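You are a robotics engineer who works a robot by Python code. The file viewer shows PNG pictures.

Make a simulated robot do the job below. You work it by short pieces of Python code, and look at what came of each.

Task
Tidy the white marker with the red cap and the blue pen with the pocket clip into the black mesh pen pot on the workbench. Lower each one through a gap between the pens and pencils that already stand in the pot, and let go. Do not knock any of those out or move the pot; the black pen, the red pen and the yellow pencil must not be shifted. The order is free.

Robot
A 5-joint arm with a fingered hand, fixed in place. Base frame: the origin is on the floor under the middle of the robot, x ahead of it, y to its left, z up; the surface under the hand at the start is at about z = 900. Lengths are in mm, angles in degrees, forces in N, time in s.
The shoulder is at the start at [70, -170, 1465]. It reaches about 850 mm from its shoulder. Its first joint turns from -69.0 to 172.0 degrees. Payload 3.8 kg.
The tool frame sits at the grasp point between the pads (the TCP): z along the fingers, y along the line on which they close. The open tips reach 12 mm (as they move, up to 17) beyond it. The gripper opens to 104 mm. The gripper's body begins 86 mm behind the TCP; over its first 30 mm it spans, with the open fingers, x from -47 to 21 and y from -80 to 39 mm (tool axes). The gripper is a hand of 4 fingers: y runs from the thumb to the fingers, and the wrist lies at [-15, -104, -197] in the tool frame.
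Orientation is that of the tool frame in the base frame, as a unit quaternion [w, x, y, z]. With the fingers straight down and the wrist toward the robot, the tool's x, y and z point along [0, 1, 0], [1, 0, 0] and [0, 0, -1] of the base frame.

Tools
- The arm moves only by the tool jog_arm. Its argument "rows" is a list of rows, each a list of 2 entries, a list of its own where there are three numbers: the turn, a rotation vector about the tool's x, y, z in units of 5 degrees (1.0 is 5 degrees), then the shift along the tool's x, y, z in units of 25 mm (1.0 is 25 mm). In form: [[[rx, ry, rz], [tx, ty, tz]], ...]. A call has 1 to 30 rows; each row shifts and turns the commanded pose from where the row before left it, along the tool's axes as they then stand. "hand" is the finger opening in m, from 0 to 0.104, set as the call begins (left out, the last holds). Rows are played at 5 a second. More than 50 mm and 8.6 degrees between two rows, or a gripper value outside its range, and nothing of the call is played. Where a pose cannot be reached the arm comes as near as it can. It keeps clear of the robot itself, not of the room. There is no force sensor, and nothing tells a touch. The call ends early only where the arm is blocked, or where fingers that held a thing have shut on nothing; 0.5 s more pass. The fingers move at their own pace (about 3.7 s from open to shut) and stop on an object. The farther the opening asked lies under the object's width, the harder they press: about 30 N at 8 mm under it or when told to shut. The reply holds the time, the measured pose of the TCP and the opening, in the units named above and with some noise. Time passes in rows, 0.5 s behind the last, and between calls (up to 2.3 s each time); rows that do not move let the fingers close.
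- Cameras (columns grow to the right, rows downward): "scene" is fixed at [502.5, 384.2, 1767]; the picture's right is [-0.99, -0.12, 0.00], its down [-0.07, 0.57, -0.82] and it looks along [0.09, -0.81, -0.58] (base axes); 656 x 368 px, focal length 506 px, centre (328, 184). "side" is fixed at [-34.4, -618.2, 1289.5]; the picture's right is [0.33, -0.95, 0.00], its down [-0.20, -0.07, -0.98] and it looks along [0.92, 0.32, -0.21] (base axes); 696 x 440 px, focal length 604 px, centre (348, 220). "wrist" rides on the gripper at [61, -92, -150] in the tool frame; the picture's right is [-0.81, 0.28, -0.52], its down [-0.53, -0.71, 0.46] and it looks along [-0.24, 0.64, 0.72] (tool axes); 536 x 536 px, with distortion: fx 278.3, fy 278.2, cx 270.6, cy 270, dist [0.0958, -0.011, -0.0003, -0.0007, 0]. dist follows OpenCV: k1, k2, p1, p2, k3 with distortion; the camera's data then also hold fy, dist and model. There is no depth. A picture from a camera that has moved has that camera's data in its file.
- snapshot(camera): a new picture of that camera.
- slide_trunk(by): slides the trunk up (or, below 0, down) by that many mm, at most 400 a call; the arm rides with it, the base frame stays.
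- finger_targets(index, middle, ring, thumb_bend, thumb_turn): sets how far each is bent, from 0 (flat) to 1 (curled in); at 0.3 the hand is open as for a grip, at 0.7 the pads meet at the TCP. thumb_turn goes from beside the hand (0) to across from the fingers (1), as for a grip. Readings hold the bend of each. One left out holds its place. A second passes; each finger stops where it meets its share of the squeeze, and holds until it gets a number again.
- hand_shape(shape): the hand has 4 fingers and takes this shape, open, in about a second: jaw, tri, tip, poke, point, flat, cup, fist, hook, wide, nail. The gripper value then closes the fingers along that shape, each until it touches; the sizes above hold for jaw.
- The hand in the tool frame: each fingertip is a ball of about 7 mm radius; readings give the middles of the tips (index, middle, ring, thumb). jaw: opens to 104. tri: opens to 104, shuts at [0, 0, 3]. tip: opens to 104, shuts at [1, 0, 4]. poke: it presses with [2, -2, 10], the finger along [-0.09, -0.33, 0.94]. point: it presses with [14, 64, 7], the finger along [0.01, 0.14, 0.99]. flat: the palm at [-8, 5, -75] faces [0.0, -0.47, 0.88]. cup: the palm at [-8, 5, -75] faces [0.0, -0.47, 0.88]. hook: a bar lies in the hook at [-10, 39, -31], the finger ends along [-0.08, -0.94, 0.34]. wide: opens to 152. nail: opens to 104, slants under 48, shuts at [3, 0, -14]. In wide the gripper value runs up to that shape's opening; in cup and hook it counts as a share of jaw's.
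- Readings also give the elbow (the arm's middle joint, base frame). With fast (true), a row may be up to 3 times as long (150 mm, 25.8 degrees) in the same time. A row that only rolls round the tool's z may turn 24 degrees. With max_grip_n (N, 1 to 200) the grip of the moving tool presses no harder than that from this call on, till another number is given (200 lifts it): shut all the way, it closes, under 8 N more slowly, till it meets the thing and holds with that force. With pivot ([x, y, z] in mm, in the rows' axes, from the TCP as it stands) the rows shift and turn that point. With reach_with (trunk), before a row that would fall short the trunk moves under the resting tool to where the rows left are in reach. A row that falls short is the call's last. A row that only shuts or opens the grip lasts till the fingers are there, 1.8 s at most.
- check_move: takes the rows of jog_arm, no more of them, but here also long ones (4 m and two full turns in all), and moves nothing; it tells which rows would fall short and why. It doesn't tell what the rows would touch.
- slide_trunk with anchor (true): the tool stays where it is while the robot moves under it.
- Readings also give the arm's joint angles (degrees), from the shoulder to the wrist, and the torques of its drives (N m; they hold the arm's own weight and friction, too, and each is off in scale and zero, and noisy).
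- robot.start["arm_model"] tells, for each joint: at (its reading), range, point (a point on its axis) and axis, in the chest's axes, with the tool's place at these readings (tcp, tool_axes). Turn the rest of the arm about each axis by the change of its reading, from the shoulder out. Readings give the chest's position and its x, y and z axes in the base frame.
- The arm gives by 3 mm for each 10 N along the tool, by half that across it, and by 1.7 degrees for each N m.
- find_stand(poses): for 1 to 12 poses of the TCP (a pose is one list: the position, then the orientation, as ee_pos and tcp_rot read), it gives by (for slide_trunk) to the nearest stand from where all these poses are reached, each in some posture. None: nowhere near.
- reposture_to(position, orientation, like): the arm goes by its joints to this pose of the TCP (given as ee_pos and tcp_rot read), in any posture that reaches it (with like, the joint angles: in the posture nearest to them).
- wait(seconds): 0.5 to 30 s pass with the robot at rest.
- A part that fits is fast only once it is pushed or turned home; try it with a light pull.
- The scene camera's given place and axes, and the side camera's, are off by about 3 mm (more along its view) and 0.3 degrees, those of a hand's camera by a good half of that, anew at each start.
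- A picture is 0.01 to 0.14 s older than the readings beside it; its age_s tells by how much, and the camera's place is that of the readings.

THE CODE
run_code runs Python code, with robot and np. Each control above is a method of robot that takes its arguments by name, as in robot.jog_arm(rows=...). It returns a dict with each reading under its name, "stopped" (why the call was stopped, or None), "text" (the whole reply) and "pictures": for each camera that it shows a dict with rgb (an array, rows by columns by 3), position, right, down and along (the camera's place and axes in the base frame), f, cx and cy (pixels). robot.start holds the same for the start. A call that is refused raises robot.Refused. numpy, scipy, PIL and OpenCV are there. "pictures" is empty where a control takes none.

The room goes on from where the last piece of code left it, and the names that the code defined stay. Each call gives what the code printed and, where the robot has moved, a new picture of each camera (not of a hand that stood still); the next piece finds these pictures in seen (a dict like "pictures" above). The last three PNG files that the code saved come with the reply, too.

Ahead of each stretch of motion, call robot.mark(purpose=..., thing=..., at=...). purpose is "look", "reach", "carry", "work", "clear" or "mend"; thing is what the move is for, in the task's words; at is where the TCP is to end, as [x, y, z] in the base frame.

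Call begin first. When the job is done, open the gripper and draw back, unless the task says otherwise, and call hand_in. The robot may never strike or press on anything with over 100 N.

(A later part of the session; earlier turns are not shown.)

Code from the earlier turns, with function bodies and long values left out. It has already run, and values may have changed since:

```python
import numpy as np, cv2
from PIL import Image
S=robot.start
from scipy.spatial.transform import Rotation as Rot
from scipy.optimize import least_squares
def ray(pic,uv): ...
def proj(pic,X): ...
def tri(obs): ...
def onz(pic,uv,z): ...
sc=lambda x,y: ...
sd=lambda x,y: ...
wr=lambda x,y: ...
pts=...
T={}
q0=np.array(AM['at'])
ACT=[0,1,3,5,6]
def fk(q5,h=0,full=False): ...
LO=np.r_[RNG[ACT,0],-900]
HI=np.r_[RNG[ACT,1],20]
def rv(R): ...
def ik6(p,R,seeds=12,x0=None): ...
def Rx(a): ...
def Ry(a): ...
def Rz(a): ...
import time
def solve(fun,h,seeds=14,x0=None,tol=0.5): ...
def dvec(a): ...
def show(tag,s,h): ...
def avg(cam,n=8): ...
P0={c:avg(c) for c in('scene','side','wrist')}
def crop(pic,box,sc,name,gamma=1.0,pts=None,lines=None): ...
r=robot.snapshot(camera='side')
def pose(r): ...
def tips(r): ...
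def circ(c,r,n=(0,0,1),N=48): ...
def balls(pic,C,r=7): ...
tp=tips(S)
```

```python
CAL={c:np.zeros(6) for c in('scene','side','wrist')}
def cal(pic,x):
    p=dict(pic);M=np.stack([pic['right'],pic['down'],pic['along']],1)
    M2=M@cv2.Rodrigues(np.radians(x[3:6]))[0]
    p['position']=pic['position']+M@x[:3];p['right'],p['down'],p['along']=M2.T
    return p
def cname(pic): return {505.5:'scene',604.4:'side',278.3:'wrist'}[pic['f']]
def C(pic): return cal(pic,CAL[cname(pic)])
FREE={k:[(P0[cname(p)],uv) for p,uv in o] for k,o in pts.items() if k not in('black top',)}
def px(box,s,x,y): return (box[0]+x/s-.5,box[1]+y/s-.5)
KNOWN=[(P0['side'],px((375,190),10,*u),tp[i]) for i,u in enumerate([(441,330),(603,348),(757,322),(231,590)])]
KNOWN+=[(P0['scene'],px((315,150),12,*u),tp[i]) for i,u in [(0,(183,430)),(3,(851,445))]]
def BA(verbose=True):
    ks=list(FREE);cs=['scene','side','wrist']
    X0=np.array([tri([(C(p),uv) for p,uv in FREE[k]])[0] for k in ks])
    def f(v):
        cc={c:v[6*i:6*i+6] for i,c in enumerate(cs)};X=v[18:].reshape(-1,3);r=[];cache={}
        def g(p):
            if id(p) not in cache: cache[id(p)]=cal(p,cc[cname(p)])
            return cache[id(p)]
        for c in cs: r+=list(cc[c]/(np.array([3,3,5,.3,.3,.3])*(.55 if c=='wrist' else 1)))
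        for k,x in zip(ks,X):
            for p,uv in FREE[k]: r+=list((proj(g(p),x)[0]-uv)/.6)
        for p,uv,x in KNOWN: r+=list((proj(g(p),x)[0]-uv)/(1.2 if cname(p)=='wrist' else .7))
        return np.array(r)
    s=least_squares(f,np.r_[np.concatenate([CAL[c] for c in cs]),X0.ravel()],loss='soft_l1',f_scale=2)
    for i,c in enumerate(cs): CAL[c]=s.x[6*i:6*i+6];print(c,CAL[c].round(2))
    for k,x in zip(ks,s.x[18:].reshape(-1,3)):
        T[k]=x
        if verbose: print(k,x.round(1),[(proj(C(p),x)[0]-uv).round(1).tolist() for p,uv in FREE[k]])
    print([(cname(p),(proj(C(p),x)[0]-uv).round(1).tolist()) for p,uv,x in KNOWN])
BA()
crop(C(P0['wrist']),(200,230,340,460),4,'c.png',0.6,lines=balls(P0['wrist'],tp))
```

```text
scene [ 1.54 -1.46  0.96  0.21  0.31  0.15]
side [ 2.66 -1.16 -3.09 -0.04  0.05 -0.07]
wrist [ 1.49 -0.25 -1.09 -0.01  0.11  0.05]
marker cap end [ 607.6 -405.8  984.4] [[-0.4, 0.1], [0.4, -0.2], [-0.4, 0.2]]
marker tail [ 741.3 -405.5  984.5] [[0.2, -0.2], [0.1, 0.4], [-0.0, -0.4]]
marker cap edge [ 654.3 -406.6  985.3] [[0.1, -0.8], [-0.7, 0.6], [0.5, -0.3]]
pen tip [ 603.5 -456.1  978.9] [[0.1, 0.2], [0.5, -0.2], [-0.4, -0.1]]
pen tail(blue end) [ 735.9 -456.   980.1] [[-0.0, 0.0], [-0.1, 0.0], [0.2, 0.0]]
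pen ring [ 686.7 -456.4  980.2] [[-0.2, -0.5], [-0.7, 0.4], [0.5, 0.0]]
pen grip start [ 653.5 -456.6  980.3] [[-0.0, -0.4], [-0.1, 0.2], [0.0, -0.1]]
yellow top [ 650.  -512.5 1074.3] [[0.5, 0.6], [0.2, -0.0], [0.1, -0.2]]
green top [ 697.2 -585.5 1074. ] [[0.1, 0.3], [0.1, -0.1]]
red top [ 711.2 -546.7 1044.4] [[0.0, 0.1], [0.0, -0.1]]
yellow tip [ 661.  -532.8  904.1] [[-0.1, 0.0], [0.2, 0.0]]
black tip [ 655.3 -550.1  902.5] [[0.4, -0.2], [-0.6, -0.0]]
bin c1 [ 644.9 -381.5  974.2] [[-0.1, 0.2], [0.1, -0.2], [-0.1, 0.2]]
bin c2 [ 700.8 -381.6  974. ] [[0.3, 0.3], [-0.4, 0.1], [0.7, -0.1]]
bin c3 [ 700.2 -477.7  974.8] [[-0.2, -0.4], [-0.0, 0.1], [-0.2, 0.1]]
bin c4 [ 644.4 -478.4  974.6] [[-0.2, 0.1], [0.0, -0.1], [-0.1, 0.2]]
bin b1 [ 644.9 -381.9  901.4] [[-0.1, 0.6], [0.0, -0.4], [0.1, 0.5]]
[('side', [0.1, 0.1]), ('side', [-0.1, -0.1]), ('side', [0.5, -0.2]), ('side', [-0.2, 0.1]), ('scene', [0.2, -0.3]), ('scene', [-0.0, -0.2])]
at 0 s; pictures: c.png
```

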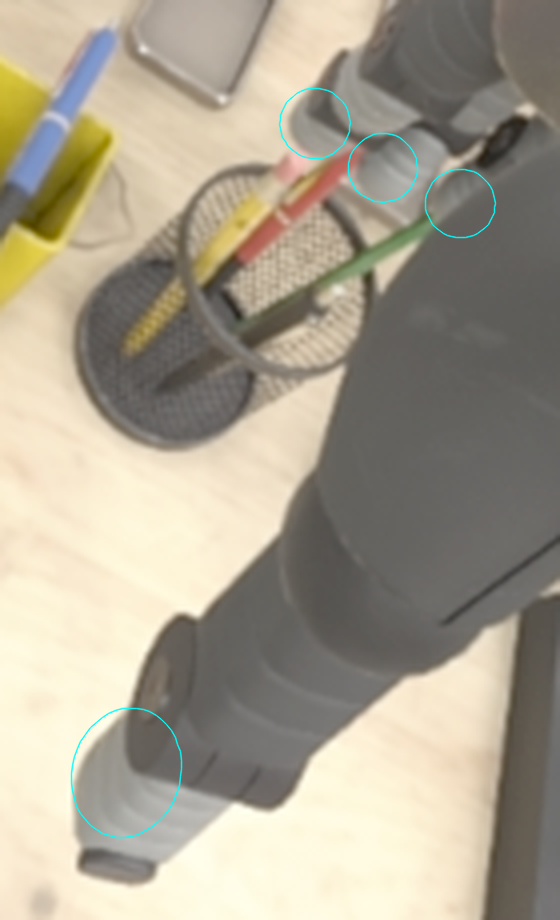

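```python
cs_,cd_,cw_=C(P0['scene']),C(P0['side']),C(P0['wrist'])
sdp=lambda x,y:(cd_,px((430,262),7,x,y));wrp=lambda x,y:(cw_,px((210,255),10,x,y));scp=lambda x,y:(cs_,px((240,170),7,x,y))
rim=[sdp(120,505),sdp(200,585),sdp(380,615),sdp(520,598),sdp(578,540),sdp(470,455),sdp(260,440),
     wrp(357,380),wrp(400,235),wrp(530,172),wrp(780,330),wrp(825,470),wrp(760,635),wrp(630,682),wrp(440,580),
     scp(298,360),scp(410,432),scp(415,287),scp(340,303),scp(340,418)]
def fitc(obs,x0):
    def f(x): return [np.linalg.norm(onz(p,uv,x[2])[:2]-x[:2])-x[3] for p,uv in obs]
    s=least_squares(f,x0);return s.x,s.fun
x,e=fitc(rim,[675,-545,1000,40]);print(x.round(1),e.round(1));RIM=x
base=[wrp(88,620),wrp(140,760),wrp(330,875),wrp(480,820),sdp(200,1103),sdp(330,1127),sdp(480,1105)]
print([ (onz(p,uv,901)[:2]).round(1) for p,uv in base],[np.linalg.norm(onz(p,uv,901)[:2]-x[:2]).round(1) for p,uv in base])
def fitline(obs,x0):
    def f(x):
        a=np.array([x[0],x[1],903]);b=np.array([x[2],x[3],1003]);r=[]
        for p,uv in obs:
            o,d=ray(p,uv);n=np.cross(b-a,d);r.append((o-a)@n/np.linalg.norm(n))
        return r
    s=least_squares(f,x0);return s.x,s.fun
LN={'yellow':[sdp(133,110),sdp(172,520),sdp(210,940),wrp(640,150),wrp(420,400),wrp(225,620),scp(458,245),scp(453,400),scp(450,520)],
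'green':[sdp(597,75),sdp(520,500),sdp(440,910),wrp(960,310),wrp(750,440),scp(356,108),scp(372,280),scp(393,500)],
'red':[sdp(374,190),sdp(371,300),wrp(780,145),wrp(605,295),wrp(510,395),scp(299,245),scp(340,440),scp(355,510)],
'black':[sdp(337,380),sdp(328,700),sdp(313,1040),wrp(295,722),wrp(530,595),wrp(690,505),scp(508,265),scp(492,400),scp(480,520)]}
IT={}
for k,zt,rr in(('yellow',1075,3.8),('green',1075,3.8),('red',1045,5.5),('black',1040,6)):
    x,e=fitline(LN[k],[675,-545,675,-545]);a=np.array([x[0],x[1],903]);b=np.array([x[2],x[3],1003]);t=a+(b-a)*(zt-903)/100
    IT[k]=(a,t,rr);print(k,'bot',(a[:2]-RIM[:2]).round(1),'rim',(b[:2]-RIM[:2]).round(1),np.linalg.norm(b[:2]-RIM[:2]).round(1),'top',t.round(1),e.round(1))
L=[circ(RIM[:3],RIM[3]),circ([RIM[0],RIM[1],901],RIM[3]+1.5)]+[[a,b] for a,b,_ in IT.values()]
crop(cd_,(430,262,535,430),6,'a.png',0.6,lines=L);crop(cs_,(270,175,330,265),10,'b.png',0.6,lines=L);crop(cw_,(210,255,315,350),8,'c.png',0.5,lines=L)
```

```text
[ 673.9 -549.4  994.2   39.6] [ 0.3  1.8 -0.3 -0.7 -0.9  1.7 -1.4 -0.3 -0.6 -0.3 -0.  -0.1 -0.8  0.3  0.5  0.2 -0.4 -0.2  1.2  0. ]
[array([ 654.9, -513.7]), array([ 638.4, -531. ]), array([ 637.2, -567.4]), array([ 658.8, -588.7]), array([ 633.3, -533.2]), array([ 632.9, -555.4]), array([ 648.5, -578.9])] [np.float64(40.4), np.float64(40.0), np.float64(40.9), np.float64(42.1), np.float64(43.7), np.float64(41.5), np.float64(39.0)]
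yellow bot [-12.2  17.2] rim [-18.5  28.6] 34.1 top [ 650.8 -512.6 1075. ] [ 0.6  0.4  0.5 -0.6 -0.6 -0.5  0.2  0.4  0.2]
green bot [ 12.4 -17.1] rim [ 18.7 -28.3] 33.9 top [ 697.1 -585.8 1075. ] [ 0.3 -0.1  0.5  0.2 -1.2  0.1  0.2  0.2]
red bot [22.1 -2. ] rim [32.7  0.8] 32.7 top [ 711.1 -547.4 1045. ] [ 0.6  0.5 -1.7  0.6 -0.2  0.5  0.2 -0.1]
black bot [-19.5  -0.5] rim [-30.   -0.7] 30.0 top [ 640.  -550.1 1040. ] [ 0.6  0.1  0.4 -0.3 -0.6 -0.4  0.2  0.6  0.1]
at 0 s; pictures: a.png, b.png, c.png
```

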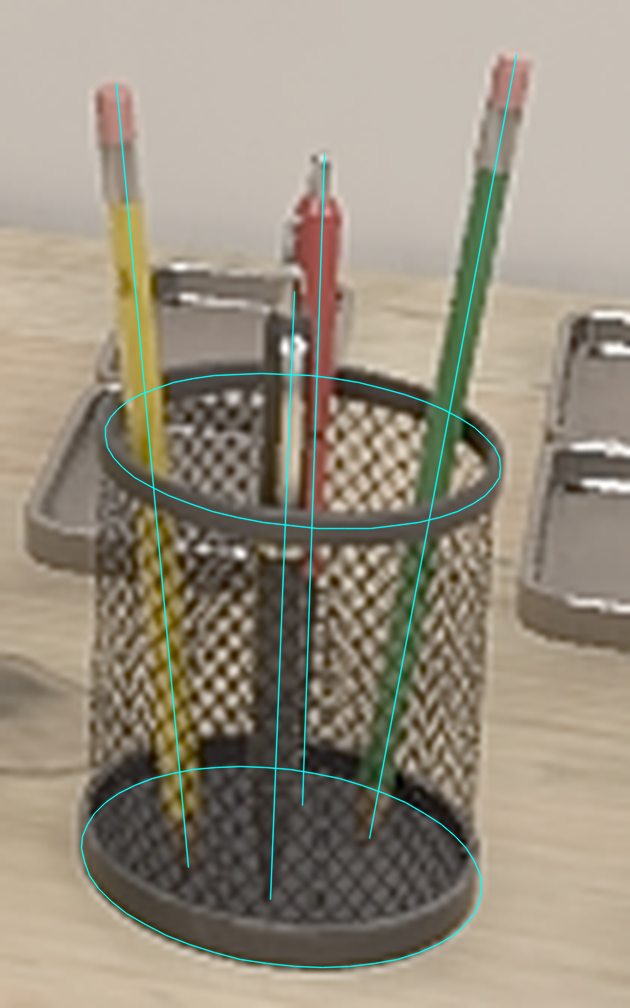

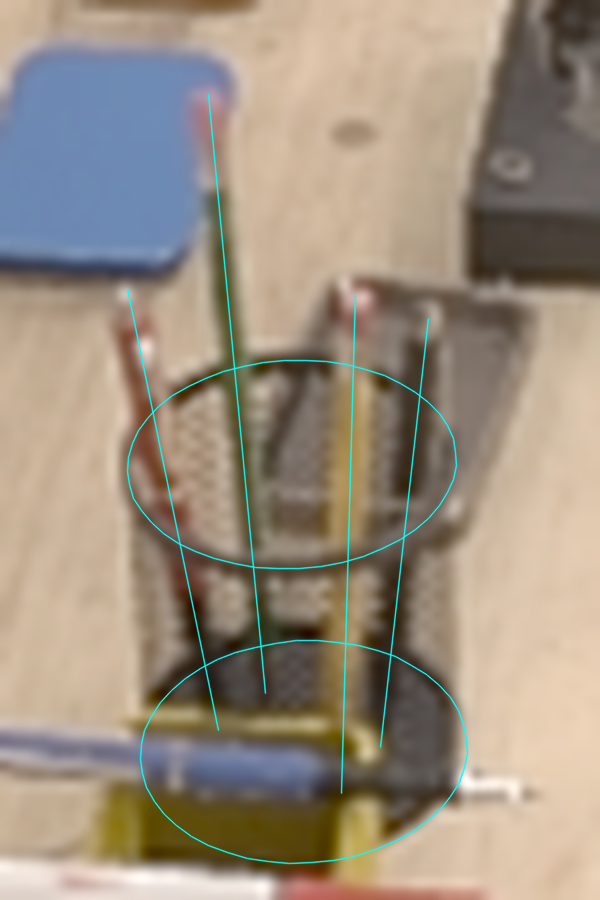

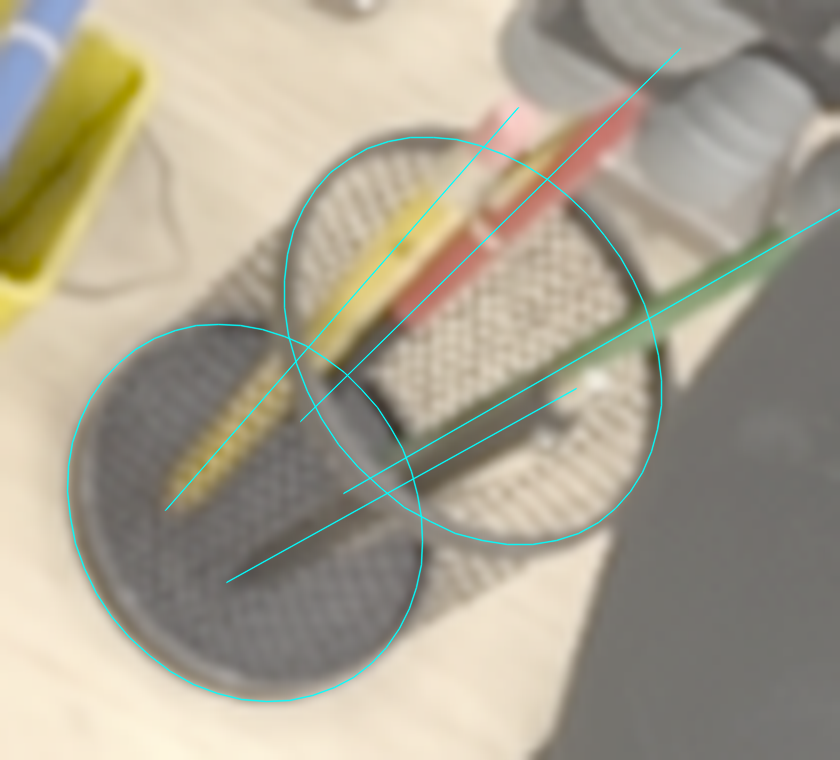

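```python
pS,RS=pose(S)
def ontool(pic,uv,p,R,ax,val):
    o,d=ray(pic,uv);o=R.T@(o-p);d=R.T@d;return o+d*(val-o[ax])/d[ax]
s6=lambda x,y:(cs_,px((300,50),6,x,y));d4=lambda x,y:(cd_,px((280,0),4,x,y))
for k,u,xx in[('iMCP',(262,625),10),('iPIP',(221,738),16),('iDIP',(196,790),14),('itip',(181,815),6),('mPIP',(171,692),-3),('mDIP',(163,760),-4),('tbase',(435,600),0),('tMCP',(475,715),0),('tIP',(502,788),8),('ttip',(515,822),0),('knuckle',(250,575),10),('palm',(300,648),20),('palm2',(540,560),20),('cam',(690,515),65)]:
    print(k,ontool(*s6(*u),pS,RS,0,xx).round(0))
for k,u,yy in[('tbase',(475,560),-38),('t widest L',(410,630),-42),('t widest R',(535,630),-42),('tMCP',(478,738),-50),('tIP',(473,900),-57),('mPIP',(623,735),62),('mDIP',(623,835),65),('rPIP',(693,730),60),('rDIP',(690,830),64),('iPIP',(545,760),48),('iDIP',(552,848),56),('palm edge',(738,590),25),('palm low',(650,632),25)]:
    print(k,ontool(*d4(*u),pS,RS,1,yy).round(0))
# the stand right of the pot
print('stand base',onz(*s6(510,940),901).round(),onz(*s6(103,918),901).round())
print('lamp ring',tri([s6(375,715),(cw_,(405,488))]))
print('column top/arm',tri([s6(165,565),(cw_,(440,440))]))
```

```text
iMCP [ 10.  31. -79.]
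iPIP [ 16.  44. -36.]
iDIP [ 14.  52. -13.]
itip [ 6. 58.  4.]
mPIP [ -3.  63. -42.]
mDIP [ -4.  66. -12.]
tbase [  0. -26. -87.]
tMCP [  0. -42. -42.]
tIP [  8. -53. -18.]
ttip [  0. -59.   2.]
knuckle [ 10.  35. -98.]
palm [ 20.  17. -77.]
palm2 [  20.  -59. -116.]
cam [  65. -101. -161.]
tbase [  6. -38. -94.]
t widest L [ 20. -42. -78.]
t widest R [ -9. -42. -79.]
tMCP [  2. -50. -55.]
tIP [  1. -57. -20.]
mPIP [-10.  62. -40.]
mDIP [-10.  65. -12.]
rPIP [-29.  60. -43.]
rDIP [-28.  64. -15.]
iPIP [  8.  48. -35.]
iDIP [ 7. 56. -9.]
palm edge [-44.  25. -83.]
palm low [-23.  25. -72.]
stand base [ 465. -751.  901.] [ 657. -747.  901.]
lamp ring (array([ 537.20114111, -832.5763577 ,  971.42362679]), [[-0.5, -0.9], [-2.0, 0.9]])
column top/arm (array([ 650.66268368, -977.10115792,  946.98410681]), [[0.7, 3.3], [6.7, -0.4]])
at 0 s; pictures: none, as the robot has not moved
```

```python
def handpts(w):
    g=w/2+7.3;ch=[
    [(0,-g,3,7.7),(0,-g-8,-17,9),(2,-g*.5-24,-48,10.5),(5,-35,-75,15),(5,-35,-95,15)],
    [(6,g,4,6.8),(7,g+6,-10,8),(8,g*.6+20,-34,8.5),(10,28,-78,10)],
    [(-11,g,4,6.8),(-11,g+13,-6,8),(-10,g*.6+34,-31,8.5),(-10,30,-80,10)],
    [(-28,g,0,6.8),(-28,g+13,-10,8),(-29,g*.6+33,-34,8.5),(-32,28,-82,10)]]
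    for x in(10,-11,-33): ch.append([(x,25,-88,14),(x,-50,-128,16)])
    ch.append([(-15,-65,-145,36),(-15,-104,-197,42)]);ch.append([(10,-75,-150,8),(64,-100,-159,8)]);ch.append([(64,-100,-159,21),(64,-100,-160,21)])
    o=[]
    for c in ch:
        c=np.array(c,float)
        for a,b in zip(c[:-1],c[1:]):
            n=max(2,int(np.linalg.norm(b[:3]-a[:3])/5));o+=list(np.linspace(a,b,n))
    return np.array(o)
def segd(X,a,b):
    t=np.clip((X-a)@(b-a)/((b-a)@(b-a)),0,1);return np.linalg.norm(X-a-np.outer(t,b-a),axis=1)
def clear(p,R,H,items):
    X=p+H[:,:3]@R.T
    return {k:round(float((segd(X,a,b)-H[:,3]-r).min()),1) for k,(a,b,r) in items.items()}
PC=np.array([674,-549.4,0])
def pol(r,ang,z): return PC+[r*np.cos(np.radians(ang)),r*np.sin(np.radians(ang)),z]
def place(bot,rimp,a,Lg,h,up=0,x0=None,seeds=8):
    u=(rimp-bot)/np.linalg.norm(rimp-bot);g=bot+u*(Lg+up);d=dvec(a)
    return solve(lambda p,R:np.r_[p+R@[0,0,3]-g,200*(R@d+u)],h,seeds,x0)
H=handpts(26)
for ang in(55,242):
  for a in(20,40,60,75,90,105,120,140,160):
    for h in(0,-150,-300):
      for q in place(pol(16,ang,904),pol(28,ang,997),a,118,h):
        p,R=fk(q,h);c=clear(p,R,H,IT);c2=clear(p+[0,0,15],R,H,IT)
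        print(ang,'a',a,'h',h,q.round().astype(int),'yhead',round(np.degrees(np.arctan2(R[1,1],R[0,1]))),list(c.values()),'up15',min(c2.values()))
```

```text
55 a 20 h 0 [ 38  24  26   5 -66] yhead 32 [-12.2, 37.4, 19.2, 17.9] up15 -10.6
55 a 20 h -150 [ 30  30  69 -32 -58] yhead 28 [-10.6, 38.6, 18.0, 19.3] up15 -10.9
55 a 20 h -300 [ 41  32  81 -55 -60] yhead 23 [-7.5, 40.4, 16.2, 21.2] up15 -8.2
55 a 20 h -300 [-55 144  82 -34  74] yhead 29 [-11.0, 38.3, 18.3, 19.0] up15 -11.0
55 a 40 h 0 [ 45  24  26 -17 -52] yhead 22 [-7.4, 40.9, 7.9, 21.6] up15 -7.3
55 a 40 h -150 [ 41  28  62 -51 -47] yhead 17 [-5.3, 42.5, 5.9, 22.7] up15 -5.5
55 a 40 h -300 [ 54  29  70 -71 -52] yhead 15 [-4.3, 43.4, 4.8, 23.2] up15 -4.3
55 a 40 h -300 [-52 142  71  -2  82] yhead 34 [-11.2, 36.5, 13.5, 16.7] up15 -12.3
55 a 60 h -150 [ 54  27  47 -60 -32] yhead 2 [-1.0, 31.8, -6.9, 25.2] up15 -2.8
55 a 60 h -300 [ 67  28  53 -77 -39] yhead 3 [-1.3, 32.3, -6.4, 25.0] up15 -2.6
55 a 60 h -300 [-59 145  49  28 101] yhead 29 [-12.8, 38.4, 7.0, 18.0] up15 -9.5
55 a 75 h -150 [ 64  28  32 -60 -17] yhead -12 [1.9, 20.5, -6.9, 28.9] up15 -5.0
55 a 75 h -300 [ 77  29  37 -76 -25] yhead -8 [0.8, 22.1, -8.3, 27.9] up15 -6.8
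55 a 90 h -150 [ 67  29  26 -60   6] yhead -32 [6.0, 9.6, -11.8, 35.3] up15 -11.3
55 a 90 h -300 [ 95  31   2 -62 -17] yhead -17 [-0.0, 15.3, -4.8, 30.0] up15 -5.8
55 a 90 h -300 [ 81  30  29 -75  -5] yhead -26 [3.7, 12.1, -9.2, 33.4] up15 -10.4
55 a 105 h -150 [ 57  30  41 -65  37] yhead -55 [6.9, -4.0, -10.1, 25.8] up15 -5.4
55 a 105 h -300 [ 72  32  45 -80  27] yhead -52 [4.8, -7.0, -8.8, 27.9] up15 -5.1
55 a 120 h -150 [ 47  32  56 -64  63] yhead -71 [3.3, 3.0, -4.9, 17.4] up15 -3.6
55 a 120 h -300 [ 60  33  62 -82  56] yhead -71 [3.2, 2.9, -4.9, 17.5] up15 -3.6
55 a 140 h 0 [ 40  28  28 -16  80] yhead -74 [1.6, 6.6, -3.0, 10.7] up15 -2.1
55 a 140 h -150 [ 34  34  67 -51  87] yhead -80 [5.3, 10.5, -2.0, 5.6] up15 -0.8
55 a 140 h -300 [ 46  36  77 -73  83] yhead -84 [8.2, 12.8, -1.0, 2.5] up15 0.3
55 a 140 h -300 [ -52  135   69   -2 -156] yhead -60 [-6.5, -4.1, -5.5, 23.3] up15 -8.5
55 a 160 h -150 [ 25  37  66 -27 104] yhead -78 [4.5, 7.9, -1.2, 5.6] up15 0.1
55 a 160 h -300 [ -55  136   82  -37 -134] yhead -79 [5.8, 9.0, -0.7, 4.2] up15 0.5
55 a 160 h -300 [ 33  41  84 -54 104] yhead -85 [9.5, 11.6, 0.8, -0.2] up15 2.1
242 a 20 h 0 [ 36  29  25   8 -46] yhead 24 [-3.9, 6.1, 9.5, 10.4] up15 -4.0
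242 a 20 h -150 [ 27  37  69 -31 -36] yhead 20 [-1.6, 4.5, 6.8, 7.8] up15 0.6
242 a 20 h -300 [ 40  39  80 -57 -40] yhead 12 [0.3, 1.7, 1.5, 3.4] up15 3.3
242 a 20 h -300 [-52 137  82 -34  84] yhead 20 [-1.6, 4.7, 7.1, 8.0] up15 0.3
242 a 40 h 0 [ 44  29  25 -17 -31] yhead 7 [-1.3, -7.7, 2.8, 1.5] up15 -6.8
242 a 40 h -150 [ 42  33  60 -53 -25] yhead 0 [2.4, -9.6, 4.3, -2.2] up15 -8.5
242 a 40 h -300 [ 56  35  66 -72 -32] yhead -2 [3.7, -9.7, 5.4, -3.4] up15 -8.5
242 a 40 h -300 [-48 134  71  -5  92] yhead 22 [-7.0, -2.9, 6.5, 10.3] up15 -1.3
242 a 60 h -150 [ 57  33  39 -60  -9] yhead -20 [9.2, -7.7, 11.8, -5.9] up15 -6.7
242 a 60 h -300 [ 70  34  46 -77 -18] yhead -18 [10.7, -6.9, 11.1, -4.8] up15 -7.0
242 a 60 h -300 [-55 137  52  23 114] yhead 12 [16.2, -9.9, 9.9, 10.9] up15 -10.4
242 a 75 h -150 [ 69  33  20 -58   6] yhead -37 [20.8, -9.9, 29.9, -6.9] up15 -8.8
242 a 75 h -300 [ 80  35  31 -75  -3] yhead -32 [22.6, -10.2, 27.4, -5.0] up15 -8.7
242 a 75 h -300 [-64 140  34  39 142] yhead -7 [37.1, -11.3, 16.9, 7.2] up15 -7.6
242 a 90 h -150 [ 79  35   2 -49  23] yhead -53 [28.9, 8.4, 39.8, -7.6] up15 -2.3
242 a 90 h -150 [ 70  34  17 -59  31] yhead -59 [26.4, 10.9, 41.7, -8.4] up15 -2.7
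242 a 105 h -150 [ 58  35  37 -69  65] yhead -84 [22.5, 20.3, 38.8, -4.6] up15 2.1
242 a 120 h -150 [ 47  36  54 -70  89] yhead -96 [20.0, 25.2, 34.5, -4.5] up15 3.5
242 a 120 h -300 [ -55  132   52   22 -162] yhead -57 [30.1, 11.0, 41.9, -4.1] up15 -3.1
242 a 140 h 0 [ 37  32  28 -16 102] yhead -88 [22.4, 23.5, 37.4, -13.1] up15 -4.0
242 a 140 h -150 [ 32  39  67 -56 111] yhead -97 [19.2, 26.5, 34.3, -11.7] up15 -1.6
242 a 140 h -300 [ 45  41  76 -78 105] yhead -102 [17.4, 26.2, 32.7, -8.9] up15 0.2
242 a 140 h -300 [ -48  127   71   -6 -147] yhead -73 [27.3, 18.1, 42.6, -8.2] up15 -5.8
242 a 160 h -150 [ 21  42  64 -23 126] yhead -85 [23.8, 23.9, 38.5, -11.4] up15 -9.8
242 a 160 h -300 [ -53  129   82  -38 -124] yhead -88 [22.3, 25.2, 37.2, -13.3] up15 -10.2
242 a 160 h -300 [ 30  46  84 -56 126] yhead -96 [18.8, 27.6, 34.7, -11.8] up15 -8.4
at 0 s; pictures: none, as the robot has not moved
```

```python
from scipy.optimize import minimize
def mkpts(ch):
    ch=list(ch)
    for x in(10,-11,-33): ch.append([(x,25,-88,14),(x,-50,-128,16)])
    ch.append([(-15,-65,-145,36),(-15,-104,-197,42)]);ch.append([(10,-75,-150,8),(64,-100,-159,8)]);ch.append([(64,-100,-159,21),(64,-100,-160,21)])
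    o=[]
    for c in ch:
        c=np.array(c,float)
        for a,b in zip(c[:-1],c[1:]):
            n=max(2,int(np.linalg.norm(b[:3]-a[:3])/5));o+=list(np.linspace(a,b,n))
    return np.array(o)
def handtri(w):
    g=w/2+7.3
    return mkpts([[(0,-g,3,7.7),(0,-g-8,-17,9),(2,-g*.5-24,-48,10.5),(5,-35,-75,15),(5,-35,-95,15)],
    [(6,g,4,6.8),(7,g+6,-10,8),(8,g*.6+20,-34,8.5),(10,28,-78,10)],
    [(-11,g,4,6.8),(-11,g+13,-6,8),(-10,g*.6+34,-31,8.5),(-10,30,-80,10)],
    [(-26,-15,-57,7),(-27,-8,-40,8),(-29,20,-32,9),(-32,28,-82,10)]])
def cfg(x,a,Lg):
    p,R=fk(x[:5],x[5]);u=-(R@dvec(a));g=p+R@[0,0,3];b=g-u*Lg
    at=lambda z:g+u*(z-g[2])/u[2]
    return p,R,u,g,b,at(904),at(997)
def cl(p,R,H,items):
    X=p+H[:,:3]@R.T
    return np.array([(segd(X,a,b)-H[:,3]-r).min() for a,b,r in items.values()])
def optim(ang,a,rad,Lg,drop,x0,H,items=IT,rb=(3,20),hb=(-420,0)):
    e=np.array([np.cos(np.radians(ang)),np.sin(np.radians(ang)),0])
    def con(v):
        x=v[:6]*[1,1,1,1,1,10];p,R,u,g,b,f,r=cfg(x,a,Lg);m=v[6]
        c=[np.min([cl(p+u*s,R,H,items) for s in(0,15,30,50)],0)-m]
        X=np.linspace(f,g+u*15,12);c.append([segd(X,A,B).min()-rr-rad-6 for A,B,rr in items.values()])
        fr=(f-PC)[:2];rr_=(r-PC)[:2];n=rr_/np.linalg.norm(rr_)
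        c.append([35-rad-np.linalg.norm(rr_),904+drop-b[2],b[2]-904,fr@n-rb[0],rb[1]-fr@n,3-(fr[0]*n[1]-fr[1]*n[0]),3+(fr[0]*n[1]-fr[1]*n[0]),(r-f)@e-8])
        return np.concatenate(c)
    bd=[(l+4,h-4) for l,h in zip(LO[:5],HI[:5])]+[(hb[0]/10,hb[1]/10),(-30,30)];bd[2]=(25,140)
    s=minimize(lambda v:-v[6],np.r_[x0[:5],x0[5]/10,-5],constraints={'type':'ineq','fun':con},bounds=bd,method='SLSQP',options={'maxiter':60})
    return s.x[:6]*[1,1,1,1,1,10],s.x[6],con(s.x).min()
def pp(v): return '(r%.0f,%.0f°)'%(np.linalg.norm((v-PC)[:2]),np.degrees(np.arctan2(*(v-PC)[1::-1]))%360)
t=time.time()
for nm,rad,Lg in(('marker',9,121),('pen',5.5,113)):
  H=handtri(2*rad+6)
  for ang in(62,242):
    for a in(0,20,40,60,90,105,120,140,160):
      for q in place(pol(10,ang,904),pol(26,ang,997),a,Lg,-270,15):
        o=[]
        for drop in(5,20,35):
            x,m,v=optim(ang,a,rad,Lg,drop,np.r_[q,-270],H);c=cfg(x,a,Lg)
            o.append('%5.1f%s h%4.0f %s%s'%(m,'!' if v<-.3 else ' ',x[5],pp(c[5]),pp(c[6])))
        print(nm,ang,'a%3d'%a,'br',1 if q[1]>90 else 2,' | '.join(o))
print(time.time()-t)
```

```text
marker 62 a  0 br 2  -6.1  h-420 (r3,69°)(r26,55°) |  -1.8  h-420 (r3,71°)(r26,47°) |   1.6  h-420 (r4,77°)(r26,43°)
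marker 62 a 20 br 2  -1.9  h-385 (r4,77°)(r26,43°) |   1.3  h-369 (r4,77°)(r26,43°) |   4.8  h-353 (r4,76°)(r26,43°)
marker 62 a 20 br 1   3.3  h-413 (r4,56°)(r17,99°) |   4.0  h-301 (r4,74°)(r16,104°) |   7.7  h-420 (r4,73°)(r16,105°)
marker 62 a 40 br 2   2.1  h-263 (r4,77°)(r26,43°) |   5.7  h-246 (r4,77°)(r26,43°) |  10.1  h-229 (r4,77°)(r26,43°)
marker 62 a 40 br 1   2.3  h-310 (r5,69°)(r13,66°) |  -9.1  h-265 (r3,49°)(r26,65°) |  12.9  h-420 (r3,50°)(r13,33°)
marker 62 a 60 br 2   6.3  h-258 (r3,72°)(r26,44°) |   9.5  h-304 (r4,77°)(r26,43°) |  15.8  h-273 (r4,77°)(r26,43°)
marker 62 a 60 br 1   4.0  h-323 (r7,65°)(r19,91°) |   7.2  h-419 (r4,75°)(r17,94°) |  12.1  h-412 (r3,72°)(r15,101°)
marker 62 a 90 br 2   0.5  h-339 (r3,49°)(r26,63°) |   4.5  h-172 (r3,52°)(r26,80°) |  10.3  h-135 (r3,49°)(r26,64°)
marker 62 a105 br 2   5.6  h-344 (r10,63°)(r25,80°) |   6.6  h-313 (r13,64°)(r26,71°) |  13.1  h-191 (r8,64°)(r26,69°)
marker 62 a120 br 2   3.6  h-420 (r3,68°)(r24,72°) |  10.3  h-420 (r4,56°)(r24,88°) |   9.5  h-219 (r12,64°)(r20,59°)
marker 62 a140 br 2 -30.0! h-352 (r197,161°)(r99,161°) |   0.3  h-338 (r3,68°)(r26,71°) |  12.6  h-359 (r4,54°)(r24,88°)
marker 62 a160 br 1  -0.8  h-313 (r4,76°)(r16,105°) |  -0.6  h-260 (r4,74°)(r16,105°) |  -0.5  h-262 (r4,75°)(r16,105°)
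marker 62 a160 br 2 -12.7  h-284 (r6,67°)(r26,60°) |  -1.3  h-420 (r4,53°)(r26,87°) |   3.1  h-420 (r4,53°)(r26,87°)
marker 242 a  0 br 2  -9.5  h-281 (r18,249°)(r26,244°) | -10.5  h-280 (r18,249°)(r26,239°) | -10.1  h-281 (r18,249°)(r26,239°)
marker 242 a  0 br 1 -30.0! h-320 (r25,108°)(r202,263°) |  -3.6! h-289 (r12,146°)(r122,222°) |  30.0! h-420 (r457,213°)(r765,214°)
marker 242 a 20 br 2   3.3  h-268 (r18,249°)(r26,239°) |   6.3  h-236 (r18,249°)(r26,245°) |   8.9  h-386 (r18,249°)(r26,241°)
marker 242 a 20 br 1   2.9  h-238 (r18,249°)(r26,244°) |   3.2  h-235 (r18,249°)(r26,244°) |   3.6  h-231 (r18,249°)(r26,246°)
marker 242 a 40 br 2  -2.0  h-233 (r18,249°)(r26,239°) |  -0.5  h-277 (r18,249°)(r26,239°) |   1.5  h-282 (r18,249°)(r26,239°)
marker 242 a 40 br 1   2.2  h-206 (r18,249°)(r26,239°) |   6.3  h-190 (r18,249°)(r26,240°) |  10.7  h-251 (r18,249°)(r26,239°)
marker 242 a 60 br 2  -8.4  h-245 (r18,249°)(r26,246°) |  -8.4  h-248 (r18,249°)(r26,246°) |  -8.4  h-248 (r18,249°)(r26,246°)
marker 242 a 60 br 1   3.9  h-420 (r18,249°)(r26,239°) |   5.9  h-410 (r18,249°)(r26,239°) |   8.0  h-395 (r18,249°)(r26,239°)
marker 242 a105 br 1  -4.3! h-352 (r3,294°)(r20,250°) | -28.8! h-412 (r316,153°)(r223,150°) |  30.0! h-125 (r90,338°)(r48,333°)
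marker 242 a120 br 1  -3.6  h-321 (r18,249°)(r26,246°) |   2.2  h-255 (r18,249°)(r26,246°) |  12.0  h-198 (r18,249°)(r26,246°)
marker 242 a120 br 2   0.3  h-248 (r18,249°)(r26,246°) |   8.6  h-248 (r18,249°)(r26,246°) |  17.6  h-239 (r18,249°)(r26,246°)
marker 242 a140 br 2  -3.9  h-291 (r18,249°)(r26,246°) |   6.4  h-272 (r18,249°)(r26,246°) |  18.1  h-260 (r18,249°)(r26,246°)
marker 242 a140 br 1  -4.5  h-420 (r18,249°)(r26,246°) |   1.3  h-254 (r18,249°)(r26,246°) |  13.9  h-217 (r18,249°)(r26,246°)
marker 242 a160 br 1 -12.2  h-249 (r18,249°)(r26,246°) |  -2.3  h-248 (r18,249°)(r26,246°) |  12.1  h-235 (r18,249°)(r26,246°)
marker 242 a160 br 2  -8.4  h-420 (r18,249°)(r26,239°) |  -1.2  h-292 (r18,249°)(r26,246°) |  13.1  h-274 (r18,249°)(r26,246°)
pen 62 a  0 br 2   0.3  h-420 (r4,90°)(r29,45°) |   4.1  h-420 (r4,84°)(r30,39°) |   7.7  h-420 (r4,88°)(r29,43°)
pen 62 a 20 br 2   3.7  h-373 (r4,82°)(r29,37°) |   7.4  h-348 (r4,78°)(r29,33°) |  10.9  h-341 (r4,83°)(r29,38°)
pen 62 a 20 br 1   3.1  h-420 (r4,64°)(r17,107°) |   3.7  h-282 (r3,109°)(r17,116°) |   6.8  h-420 (r4,128°)(r17,118°)
pen 62 a 40 br 2   8.4  h-244 (r4,78°)(r29,33°) |  11.8  h-237 (r4,83°)(r29,38°) |  15.0  h-229 (r4,87°)(r29,42°)
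pen 62 a 40 br 1  -6.6  h-290 (r4,18°)(r30,63°) |  -4.1  h-283 (r4,19°)(r29,64°) |  -1.6  h-277 (r4,20°)(r30,65°)
pen 62 a 60 br 2   8.9  h-279 (r4,95°)(r29,50°) |  12.3  h-266 (r4,96°)(r29,51°) |  16.4  h-277 (r4,96°)(r29,51°)
pen 62 a 60 br 1  30.0! h-420 (r2379,148°)(r1740,148°) |   5.7  h-418 (r7,98°)(r17,96°) |  10.0  h-406 (r3,133°)(r12,103°)
pen 62 a 90 br 2   3.7  h-357 (r4,22°)(r29,67°) |   8.0  h-334 (r4,16°)(r29,61°) |  12.8  h-154 (r4,24°)(r29,69°)
pen 62 a105 br 2   5.3  h-398 (r18,80°)(r30,86°) |   5.8  h-318 (r20,80°)(r29,73°) |  10.2  h-230 (r20,78°)(r28,70°)
pen 62 a120 br 2   1.6  h-420 (r16,79°)(r29,68°) |   3.7  h-268 (r17,74°)(r24,64°) |   6.2  h-246 (r14,77°)(r22,64°)
pen 62 a140 br 2   0.5  h-275 (r6,106°)(r20,103°) |   2.7  h-388 (r3,97°)(r30,94°) |   5.8  h   0 (r4,124°)(r25,79°)
pen 62 a160 br 1  -1.9  h-355 (r5,37°)(r30,48°) |  -0.7  h-384 (r8,80°)(r29,59°) |  -0.9  h-238 (r4,86°)(r25,47°)
pen 62 a160 br 2  -4.6  h-186 (r18,44°)(r27,41°) |  -2.2  h-105 (r4,358°)(r26,43°) |   4.1  h-420 (r8,86°)(r29,92°)
pen 242 a  0 br 2  -0.5  h-310 (r19,252°)(r29,261°) | -10.2  h-270 (r5,289°)(r27,248°) | -10.3  h-265 (r9,245°)(r29,251°)
pen 242 a  0 br 1  -0.1  h-363 (r15,246°)(r30,257°) |   0.6  h-336 (r17,243°)(r30,253°) |   0.2  h-265 (r4,241°)(r17,286°)
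pen 242 a 20 br 2   2.3  h-365 (r20,234°)(r29,233°) |   3.2  h-284 (r20,234°)(r29,236°) |   9.1  h-380 (r18,236°)(r26,239°)
pen 242 a 20 br 1   1.4  h-241 (r19,235°)(r27,241°) |   2.7  h-226 (r19,235°)(r27,244°) |   8.1  h-214 (r12,243°)(r20,248°)
pen 242 a 40 br 2   1.5  h-314 (r6,253°)(r27,221°) |   8.3  h-420 (r4,267°)(r30,222°) |  11.8  h-179 (r19,235°)(r30,226°)
pen 242 a 40 br 1   1.5  h-211 (r17,238°)(r25,233°) |   5.9  h-196 (r3,224°)(r23,233°) |  15.4  h-175 (r3,246°)(r30,227°)
pen 242 a 60 br 2  -4.9  h-282 (r4,307°)(r11,262°) |   5.3  h-344 (r4,278°)(r30,233°) |  13.5  h-358 (r4,274°)(r30,229°)
pen 242 a 60 br 1  10.5  h-306 (r4,267°)(r30,222°) |  11.6  h-373 (r16,239°)(r29,228°) |  16.0  h-323 (r4,271°)(r30,226°)
pen 242 a105 br 1   5.9  h-361 (r4,294°)(r29,249°) |  10.2  h-342 (r4,294°)(r30,249°) |  15.7  h-326 (r4,293°)(r29,248°)
pen 242 a120 br 1  10.1  h-364 (r3,246°)(r29,265°) |  14.8  h-283 (r4,308°)(r29,263°) |  20.6  h-244 (r4,303°)(r30,258°)
pen 242 a120 br 2  11.3  h-229 (r6,273°)(r26,272°) |  16.0  h-220 (r3,229°)(r30,256°) |  22.0  h-270 (r3,227°)(r30,250°)
pen 242 a140 br 2   4.1  h-277 (r4,293°)(r11,262°) |  11.7  h-231 (r3,230°)(r30,259°) |  19.4  h-231 (r3,227°)(r30,251°)
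pen 242 a140 br 1   9.9  h-420 (r4,233°)(r30,271°) |  14.7  h-318 (r4,232°)(r30,268°) |  21.5  h-284 (r3,229°)(r30,259°)
pen 242 a160 br 1   4.8  h-420 (r4,234°)(r29,275°) |  11.1  h-420 (r4,233°)(r29,273°) |   8.3  h-225 (r3,226°)(r11,247°)
pen 242 a160 br 2   5.4! h-318 (r39,248°)(r18,179°) |   5.8  h -29 (r4,231°)(r29,273°) |  15.9  h -23 (r3,226°)(r29,261°)
56.79315233230591
at 0 s; pictures: none, as the robot has not moved
```

```python
def ikd(g,dirn,d,h,q,off=(0,0,3)):
    # point off (tool) at g, tool direction d along dirn
    r=least_squares(lambda x:(lambda p,R:np.r_[p+R@off-g,200*(R@d-dirn)])(*fk(x,h)),q,method='lm',max_nfev=200)
    return r.x,(r.cost<.5 and (r.x>LO[:5]).all() and (r.x<HI[:5]).all())
def scan(a,rad,Lg,h,drop,angs,H,items=IT,fr=(5,12,18),rrs=None,d=None,off=(0,0,3),top=1):
    res=[];q=np.array([45,31,66,-60,-37.]);d=dvec(a) if d is None else d
    for an in angs:
      for r0 in fr:
        for r1 in rrs or (35-rad,30-rad):
            gap=62 if an<150 else 242
            f=pol(r0,(an+gap)/2,904);r=pol(r1,an,997);u=(r-f)/np.linalg.norm(r-f)
            if r1-r0<10: continue
            g=f+u*(Lg+drop);qq,ok=ikd(g,-u,d,h,q,off)
            if not ok: continue
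            p,R=fk(qq,h);X=np.linspace(f,g,12)
            pc=min(segd(X,A,B).min()-rr-rad for A,B,rr in items.values())
            if pc<5: continue
            c=np.min([cl(p+u*s,R,H,items) for s in(0,15,30,50)],0)
            res.append((round(c.min(),1),an,r0,r1,round(pc,1),c.round(0).tolist(),qq.round().tolist()))
    res.sort(reverse=True);return res[:top]
for h in(-100,-200,-300):
  for a in(30,40,50,60):
    for drop in(20,32):
      m=scan(a,9,121,h,drop,range(38,80,6),handtri(24));p=scan(a,5.5,113,h,drop,range(214,260,6),handtri(17))
      print(h,a,drop,'M',[[float(v) for v in r[:5]] for r in m],'P',[[float(v) for v in r[:5]] for r in p])
for h in(-200,):
    qg,ok=ikd(np.array([620,-406,984.]),np.array([1,0,0]),dvec(50),h,np.array([24,28,89,-78,104.]));pg,Rg=fk(qg,h);print(qg,Rg)
    qp,ok=ikd(np.array([620,-406,984.])-60*Rg[:,2],np.array([1,0,0]),dvec(50),h,qg)
    for s in np.linspace(0,1,11):
        q=q0[ACT]*(1-s)+qp*s;p,R,J=fk(q,0,True);X=p+handtri(104)[:,:3]@R.T
        print(q.round(),p.round(),R[:,2].round(2),'el',J[2].round(),'low',X[:,2].min().round())
print('table edge',onz(cs_,(412,330),901),onz(cs_,(409,200),901),'wall',onz(cs_,(150,255),901))
```

```text
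-100 30 20 M [[-0.3, 44.0, 5.0, 26.0, 5.2]] P [[3.0, 238.0, 5.0, 24.5, 6.0]]
-100 30 32 M [[2.1, 44.0, 5.0, 26.0, 5.2]] P [[7.1, 238.0, 12.0, 24.5, 5.3]]
-100 40 20 M [[2.9, 44.0, 5.0, 26.0, 5.2]] P [[7.8, 226.0, 5.0, 29.5, 5.2]]
-100 40 32 M [[5.9, 44.0, 5.0, 26.0, 5.2]] P [[11.2, 226.0, 18.0, 29.5, 5.2]]
-100 50 20 M [[6.0, 44.0, 5.0, 26.0, 5.2]] P [[3.2, 226.0, 18.0, 29.5, 5.2]]
-100 50 32 M [[9.4, 44.0, 5.0, 26.0, 5.2]] P [[6.0, 226.0, 18.0, 29.5, 5.2]]
-100 60 20 M [[7.4, 44.0, 5.0, 26.0, 5.2]] P [[2.3, 232.0, 5.0, 29.5, 5.8]]
-100 60 32 M [[12.2, 44.0, 5.0, 26.0, 5.2]] P [[8.5, 226.0, 5.0, 29.5, 5.2]]
-200 30 20 M [[1.1, 44.0, 5.0, 26.0, 5.2]] P [[4.0, 232.0, 18.0, 29.5, 6.1]]
-200 30 32 M [[3.8, 44.0, 5.0, 26.0, 5.2]] P [[9.0, 232.0, 5.0, 29.5, 5.8]]
-200 40 20 M [[3.9, 44.0, 5.0, 26.0, 5.2]] P [[5.9, 226.0, 5.0, 29.5, 5.2]]
-200 40 32 M [[6.6, 44.0, 5.0, 26.0, 5.2]] P [[10.1, 226.0, 18.0, 29.5, 5.2]]
-200 50 20 M [[6.6, 44.0, 5.0, 26.0, 5.2]] P [[2.2, 226.0, 18.0, 29.5, 5.2]]
-200 50 32 M [[9.7, 44.0, 5.0, 26.0, 5.2]] P [[4.7, 226.0, 18.0, 29.5, 5.2]]
-200 60 20 M [[7.2, 44.0, 5.0, 26.0, 5.2]] P [[2.0, 232.0, 5.0, 29.5, 5.8]]
-200 60 32 M [[12.2, 44.0, 5.0, 26.0, 5.2]] P [[8.4, 226.0, 5.0, 29.5, 5.2]]
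-300 30 20 M [[1.9, 44.0, 5.0, 26.0, 5.2]] P [[3.9, 226.0, 18.0, 29.5, 5.2]]
-300 30 32 M [[4.3, 44.0, 5.0, 26.0, 5.2]] P [[8.2, 232.0, 18.0, 29.5, 6.1]]
-300 40 20 M [[4.0, 44.0, 5.0, 26.0, 5.2]] P [[5.3, 226.0, 5.0, 29.5, 5.2]]
-300 40 32 M [[6.5, 44.0, 5.0, 26.0, 5.2]] P [[9.8, 226.0, 18.0, 29.5, 5.2]]
-300 50 20 M [[6.0, 44.0, 5.0, 26.0, 5.2]] P [[2.3, 226.0, 18.0, 29.5, 5.2]]
-300 50 32 M [[9.2, 44.0, 5.0, 26.0, 5.2]] P [[5.2, 226.0, 18.0, 29.5, 5.2]]
-300 60 20 M [[7.8, 44.0, 5.0, 26.0, 5.2]] P [[3.5, 232.0, 5.0, 29.5, 5.8]]
-300 60 32 M [[11.8, 44.0, 5.0, 26.0, 5.2]] P [[9.4, 226.0, 5.0, 29.5, 5.2]]
[ 20.23743327  30.7240218  101.33174424 -80.48174765 112.74162892] [[ 0.64278761 -0.          0.76604444]
 [-0.16435965 -0.97671162  0.13791413]
 [ 0.74820451 -0.21455629 -0.62781813]]
[-53. 123.  83.   7. 123.] [ 533. -493. 1153.] [ 0. -0. -1.] el [ 234. -455. 1552.] low 1149.0
[-46. 114.  86.  -3. 122.] [ 537. -525. 1174.] [ 0.17 -0.   -0.99] el [ 191. -479. 1540.] low 1161.0
[-39. 106.  89. -12. 121.] [ 536. -551. 1190.] [ 0.32 -0.02 -0.95] el [ 151. -496. 1517.] low 1169.0
[-33.  97.  92. -22. 120.] [ 533. -569. 1200.] [ 0.44 -0.04 -0.9 ] el [ 118. -506. 1485.] low 1174.0
[-26.  89.  96. -31. 119.] [ 529. -577. 1205.] [ 0.53 -0.06 -0.84] el [  93. -509. 1445.] low 1176.0
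[-19.  80.  99. -40. 119.] [ 528. -576. 1206.] [ 0.6  -0.08 -0.79] el [  79. -504. 1400.] low 1177.0
[-12.  72. 102. -50. 118.] [ 530. -564. 1204.] [ 0.66 -0.09 -0.75] el [  76. -491. 1354.] low 1178.0
[ -6.  63. 105. -59. 117.] [ 536. -541. 1202.] [ 0.69 -0.08 -0.72] el [  84. -472. 1309.] low 1182.0
[  1.  55. 108. -69. 116.] [ 546. -508. 1203.] [ 0.72 -0.06 -0.69] el [ 104. -446. 1269.] low 1190.0
[  8.  46. 111. -78. 115.] [ 558. -465. 1210.] [ 0.75 -0.01 -0.66] el [ 132. -414. 1236.] low 1202.0
[ 15.  38. 114. -88. 114.] [ 572. -414. 1224.] [ 0.77  0.07 -0.64] el [ 167. -376. 1212.] low 1207.0
table edge [ 399.81821916 -328.26697773  901.        ] [ 396.53475057 -787.8415941   901.        ] wall [1040.13029514 -487.92291448  901.        ]
at 0 s; pictures: none, as the robot has not moved
```

```python
robot.mark(purpose='reach',thing='white marker with the red cap',at=[620,-406,984])
r=robot.hand_shape(shape='tri');print(r['text'])
P1={c:avg(c,4) for c in('scene','side','wrist')};r1=r
tp=tips(r)
crop(C(P1['side']),(360,120,490,265),7,'a.png',0.6,lines=balls(C(P1['side']),tp))
crop(C(P1['scene']),(315,120,400,200),12,'b.png',0.5,lines=balls(C(P1['scene']),tp))
crop(C(P1['wrist']),(200,180,420,460),4,'c.png',0.6,lines=balls(C(P1['wrist']),tp))
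```

```text
time_s: 0.9
ee_pos: [534.0, -493.4, 1152.5]
tcp_rot: [0.001, 0.707, 0.708, 0.0]
finger_gap: 102.0
shape: tri
bend: [0.31, 0.3, 0.92, 0.3, 0.97]
fingertips: [[8.3, 57.4, 3.6], [-9.4, 59.7, 4.3], [-25.0, -7.1, -50.1], [0.0, -59.0, 1.9]]
joint angles: [-53.0, 122.7, 0.0, 83.2, 0.0, 6.8, 122.7]
joint torques: [11.64, 7.58, 1.14, -2.9, 0.13, -0.19, 0.0]
elbow: [237.1, -455.6, 1548.5]
trunk travel left (down, up): [-918.0, 22.0]
chest position: [-0.5, -0.8, 1464.7]
chest axes: [[1.0, 0.0, 0.0], [0.0, 1.0, 0.0003], [0.0, -0.0003, 1.0]]
at 1 s; pictures: scene, wrist, side, a.png, b.png, c.png
```

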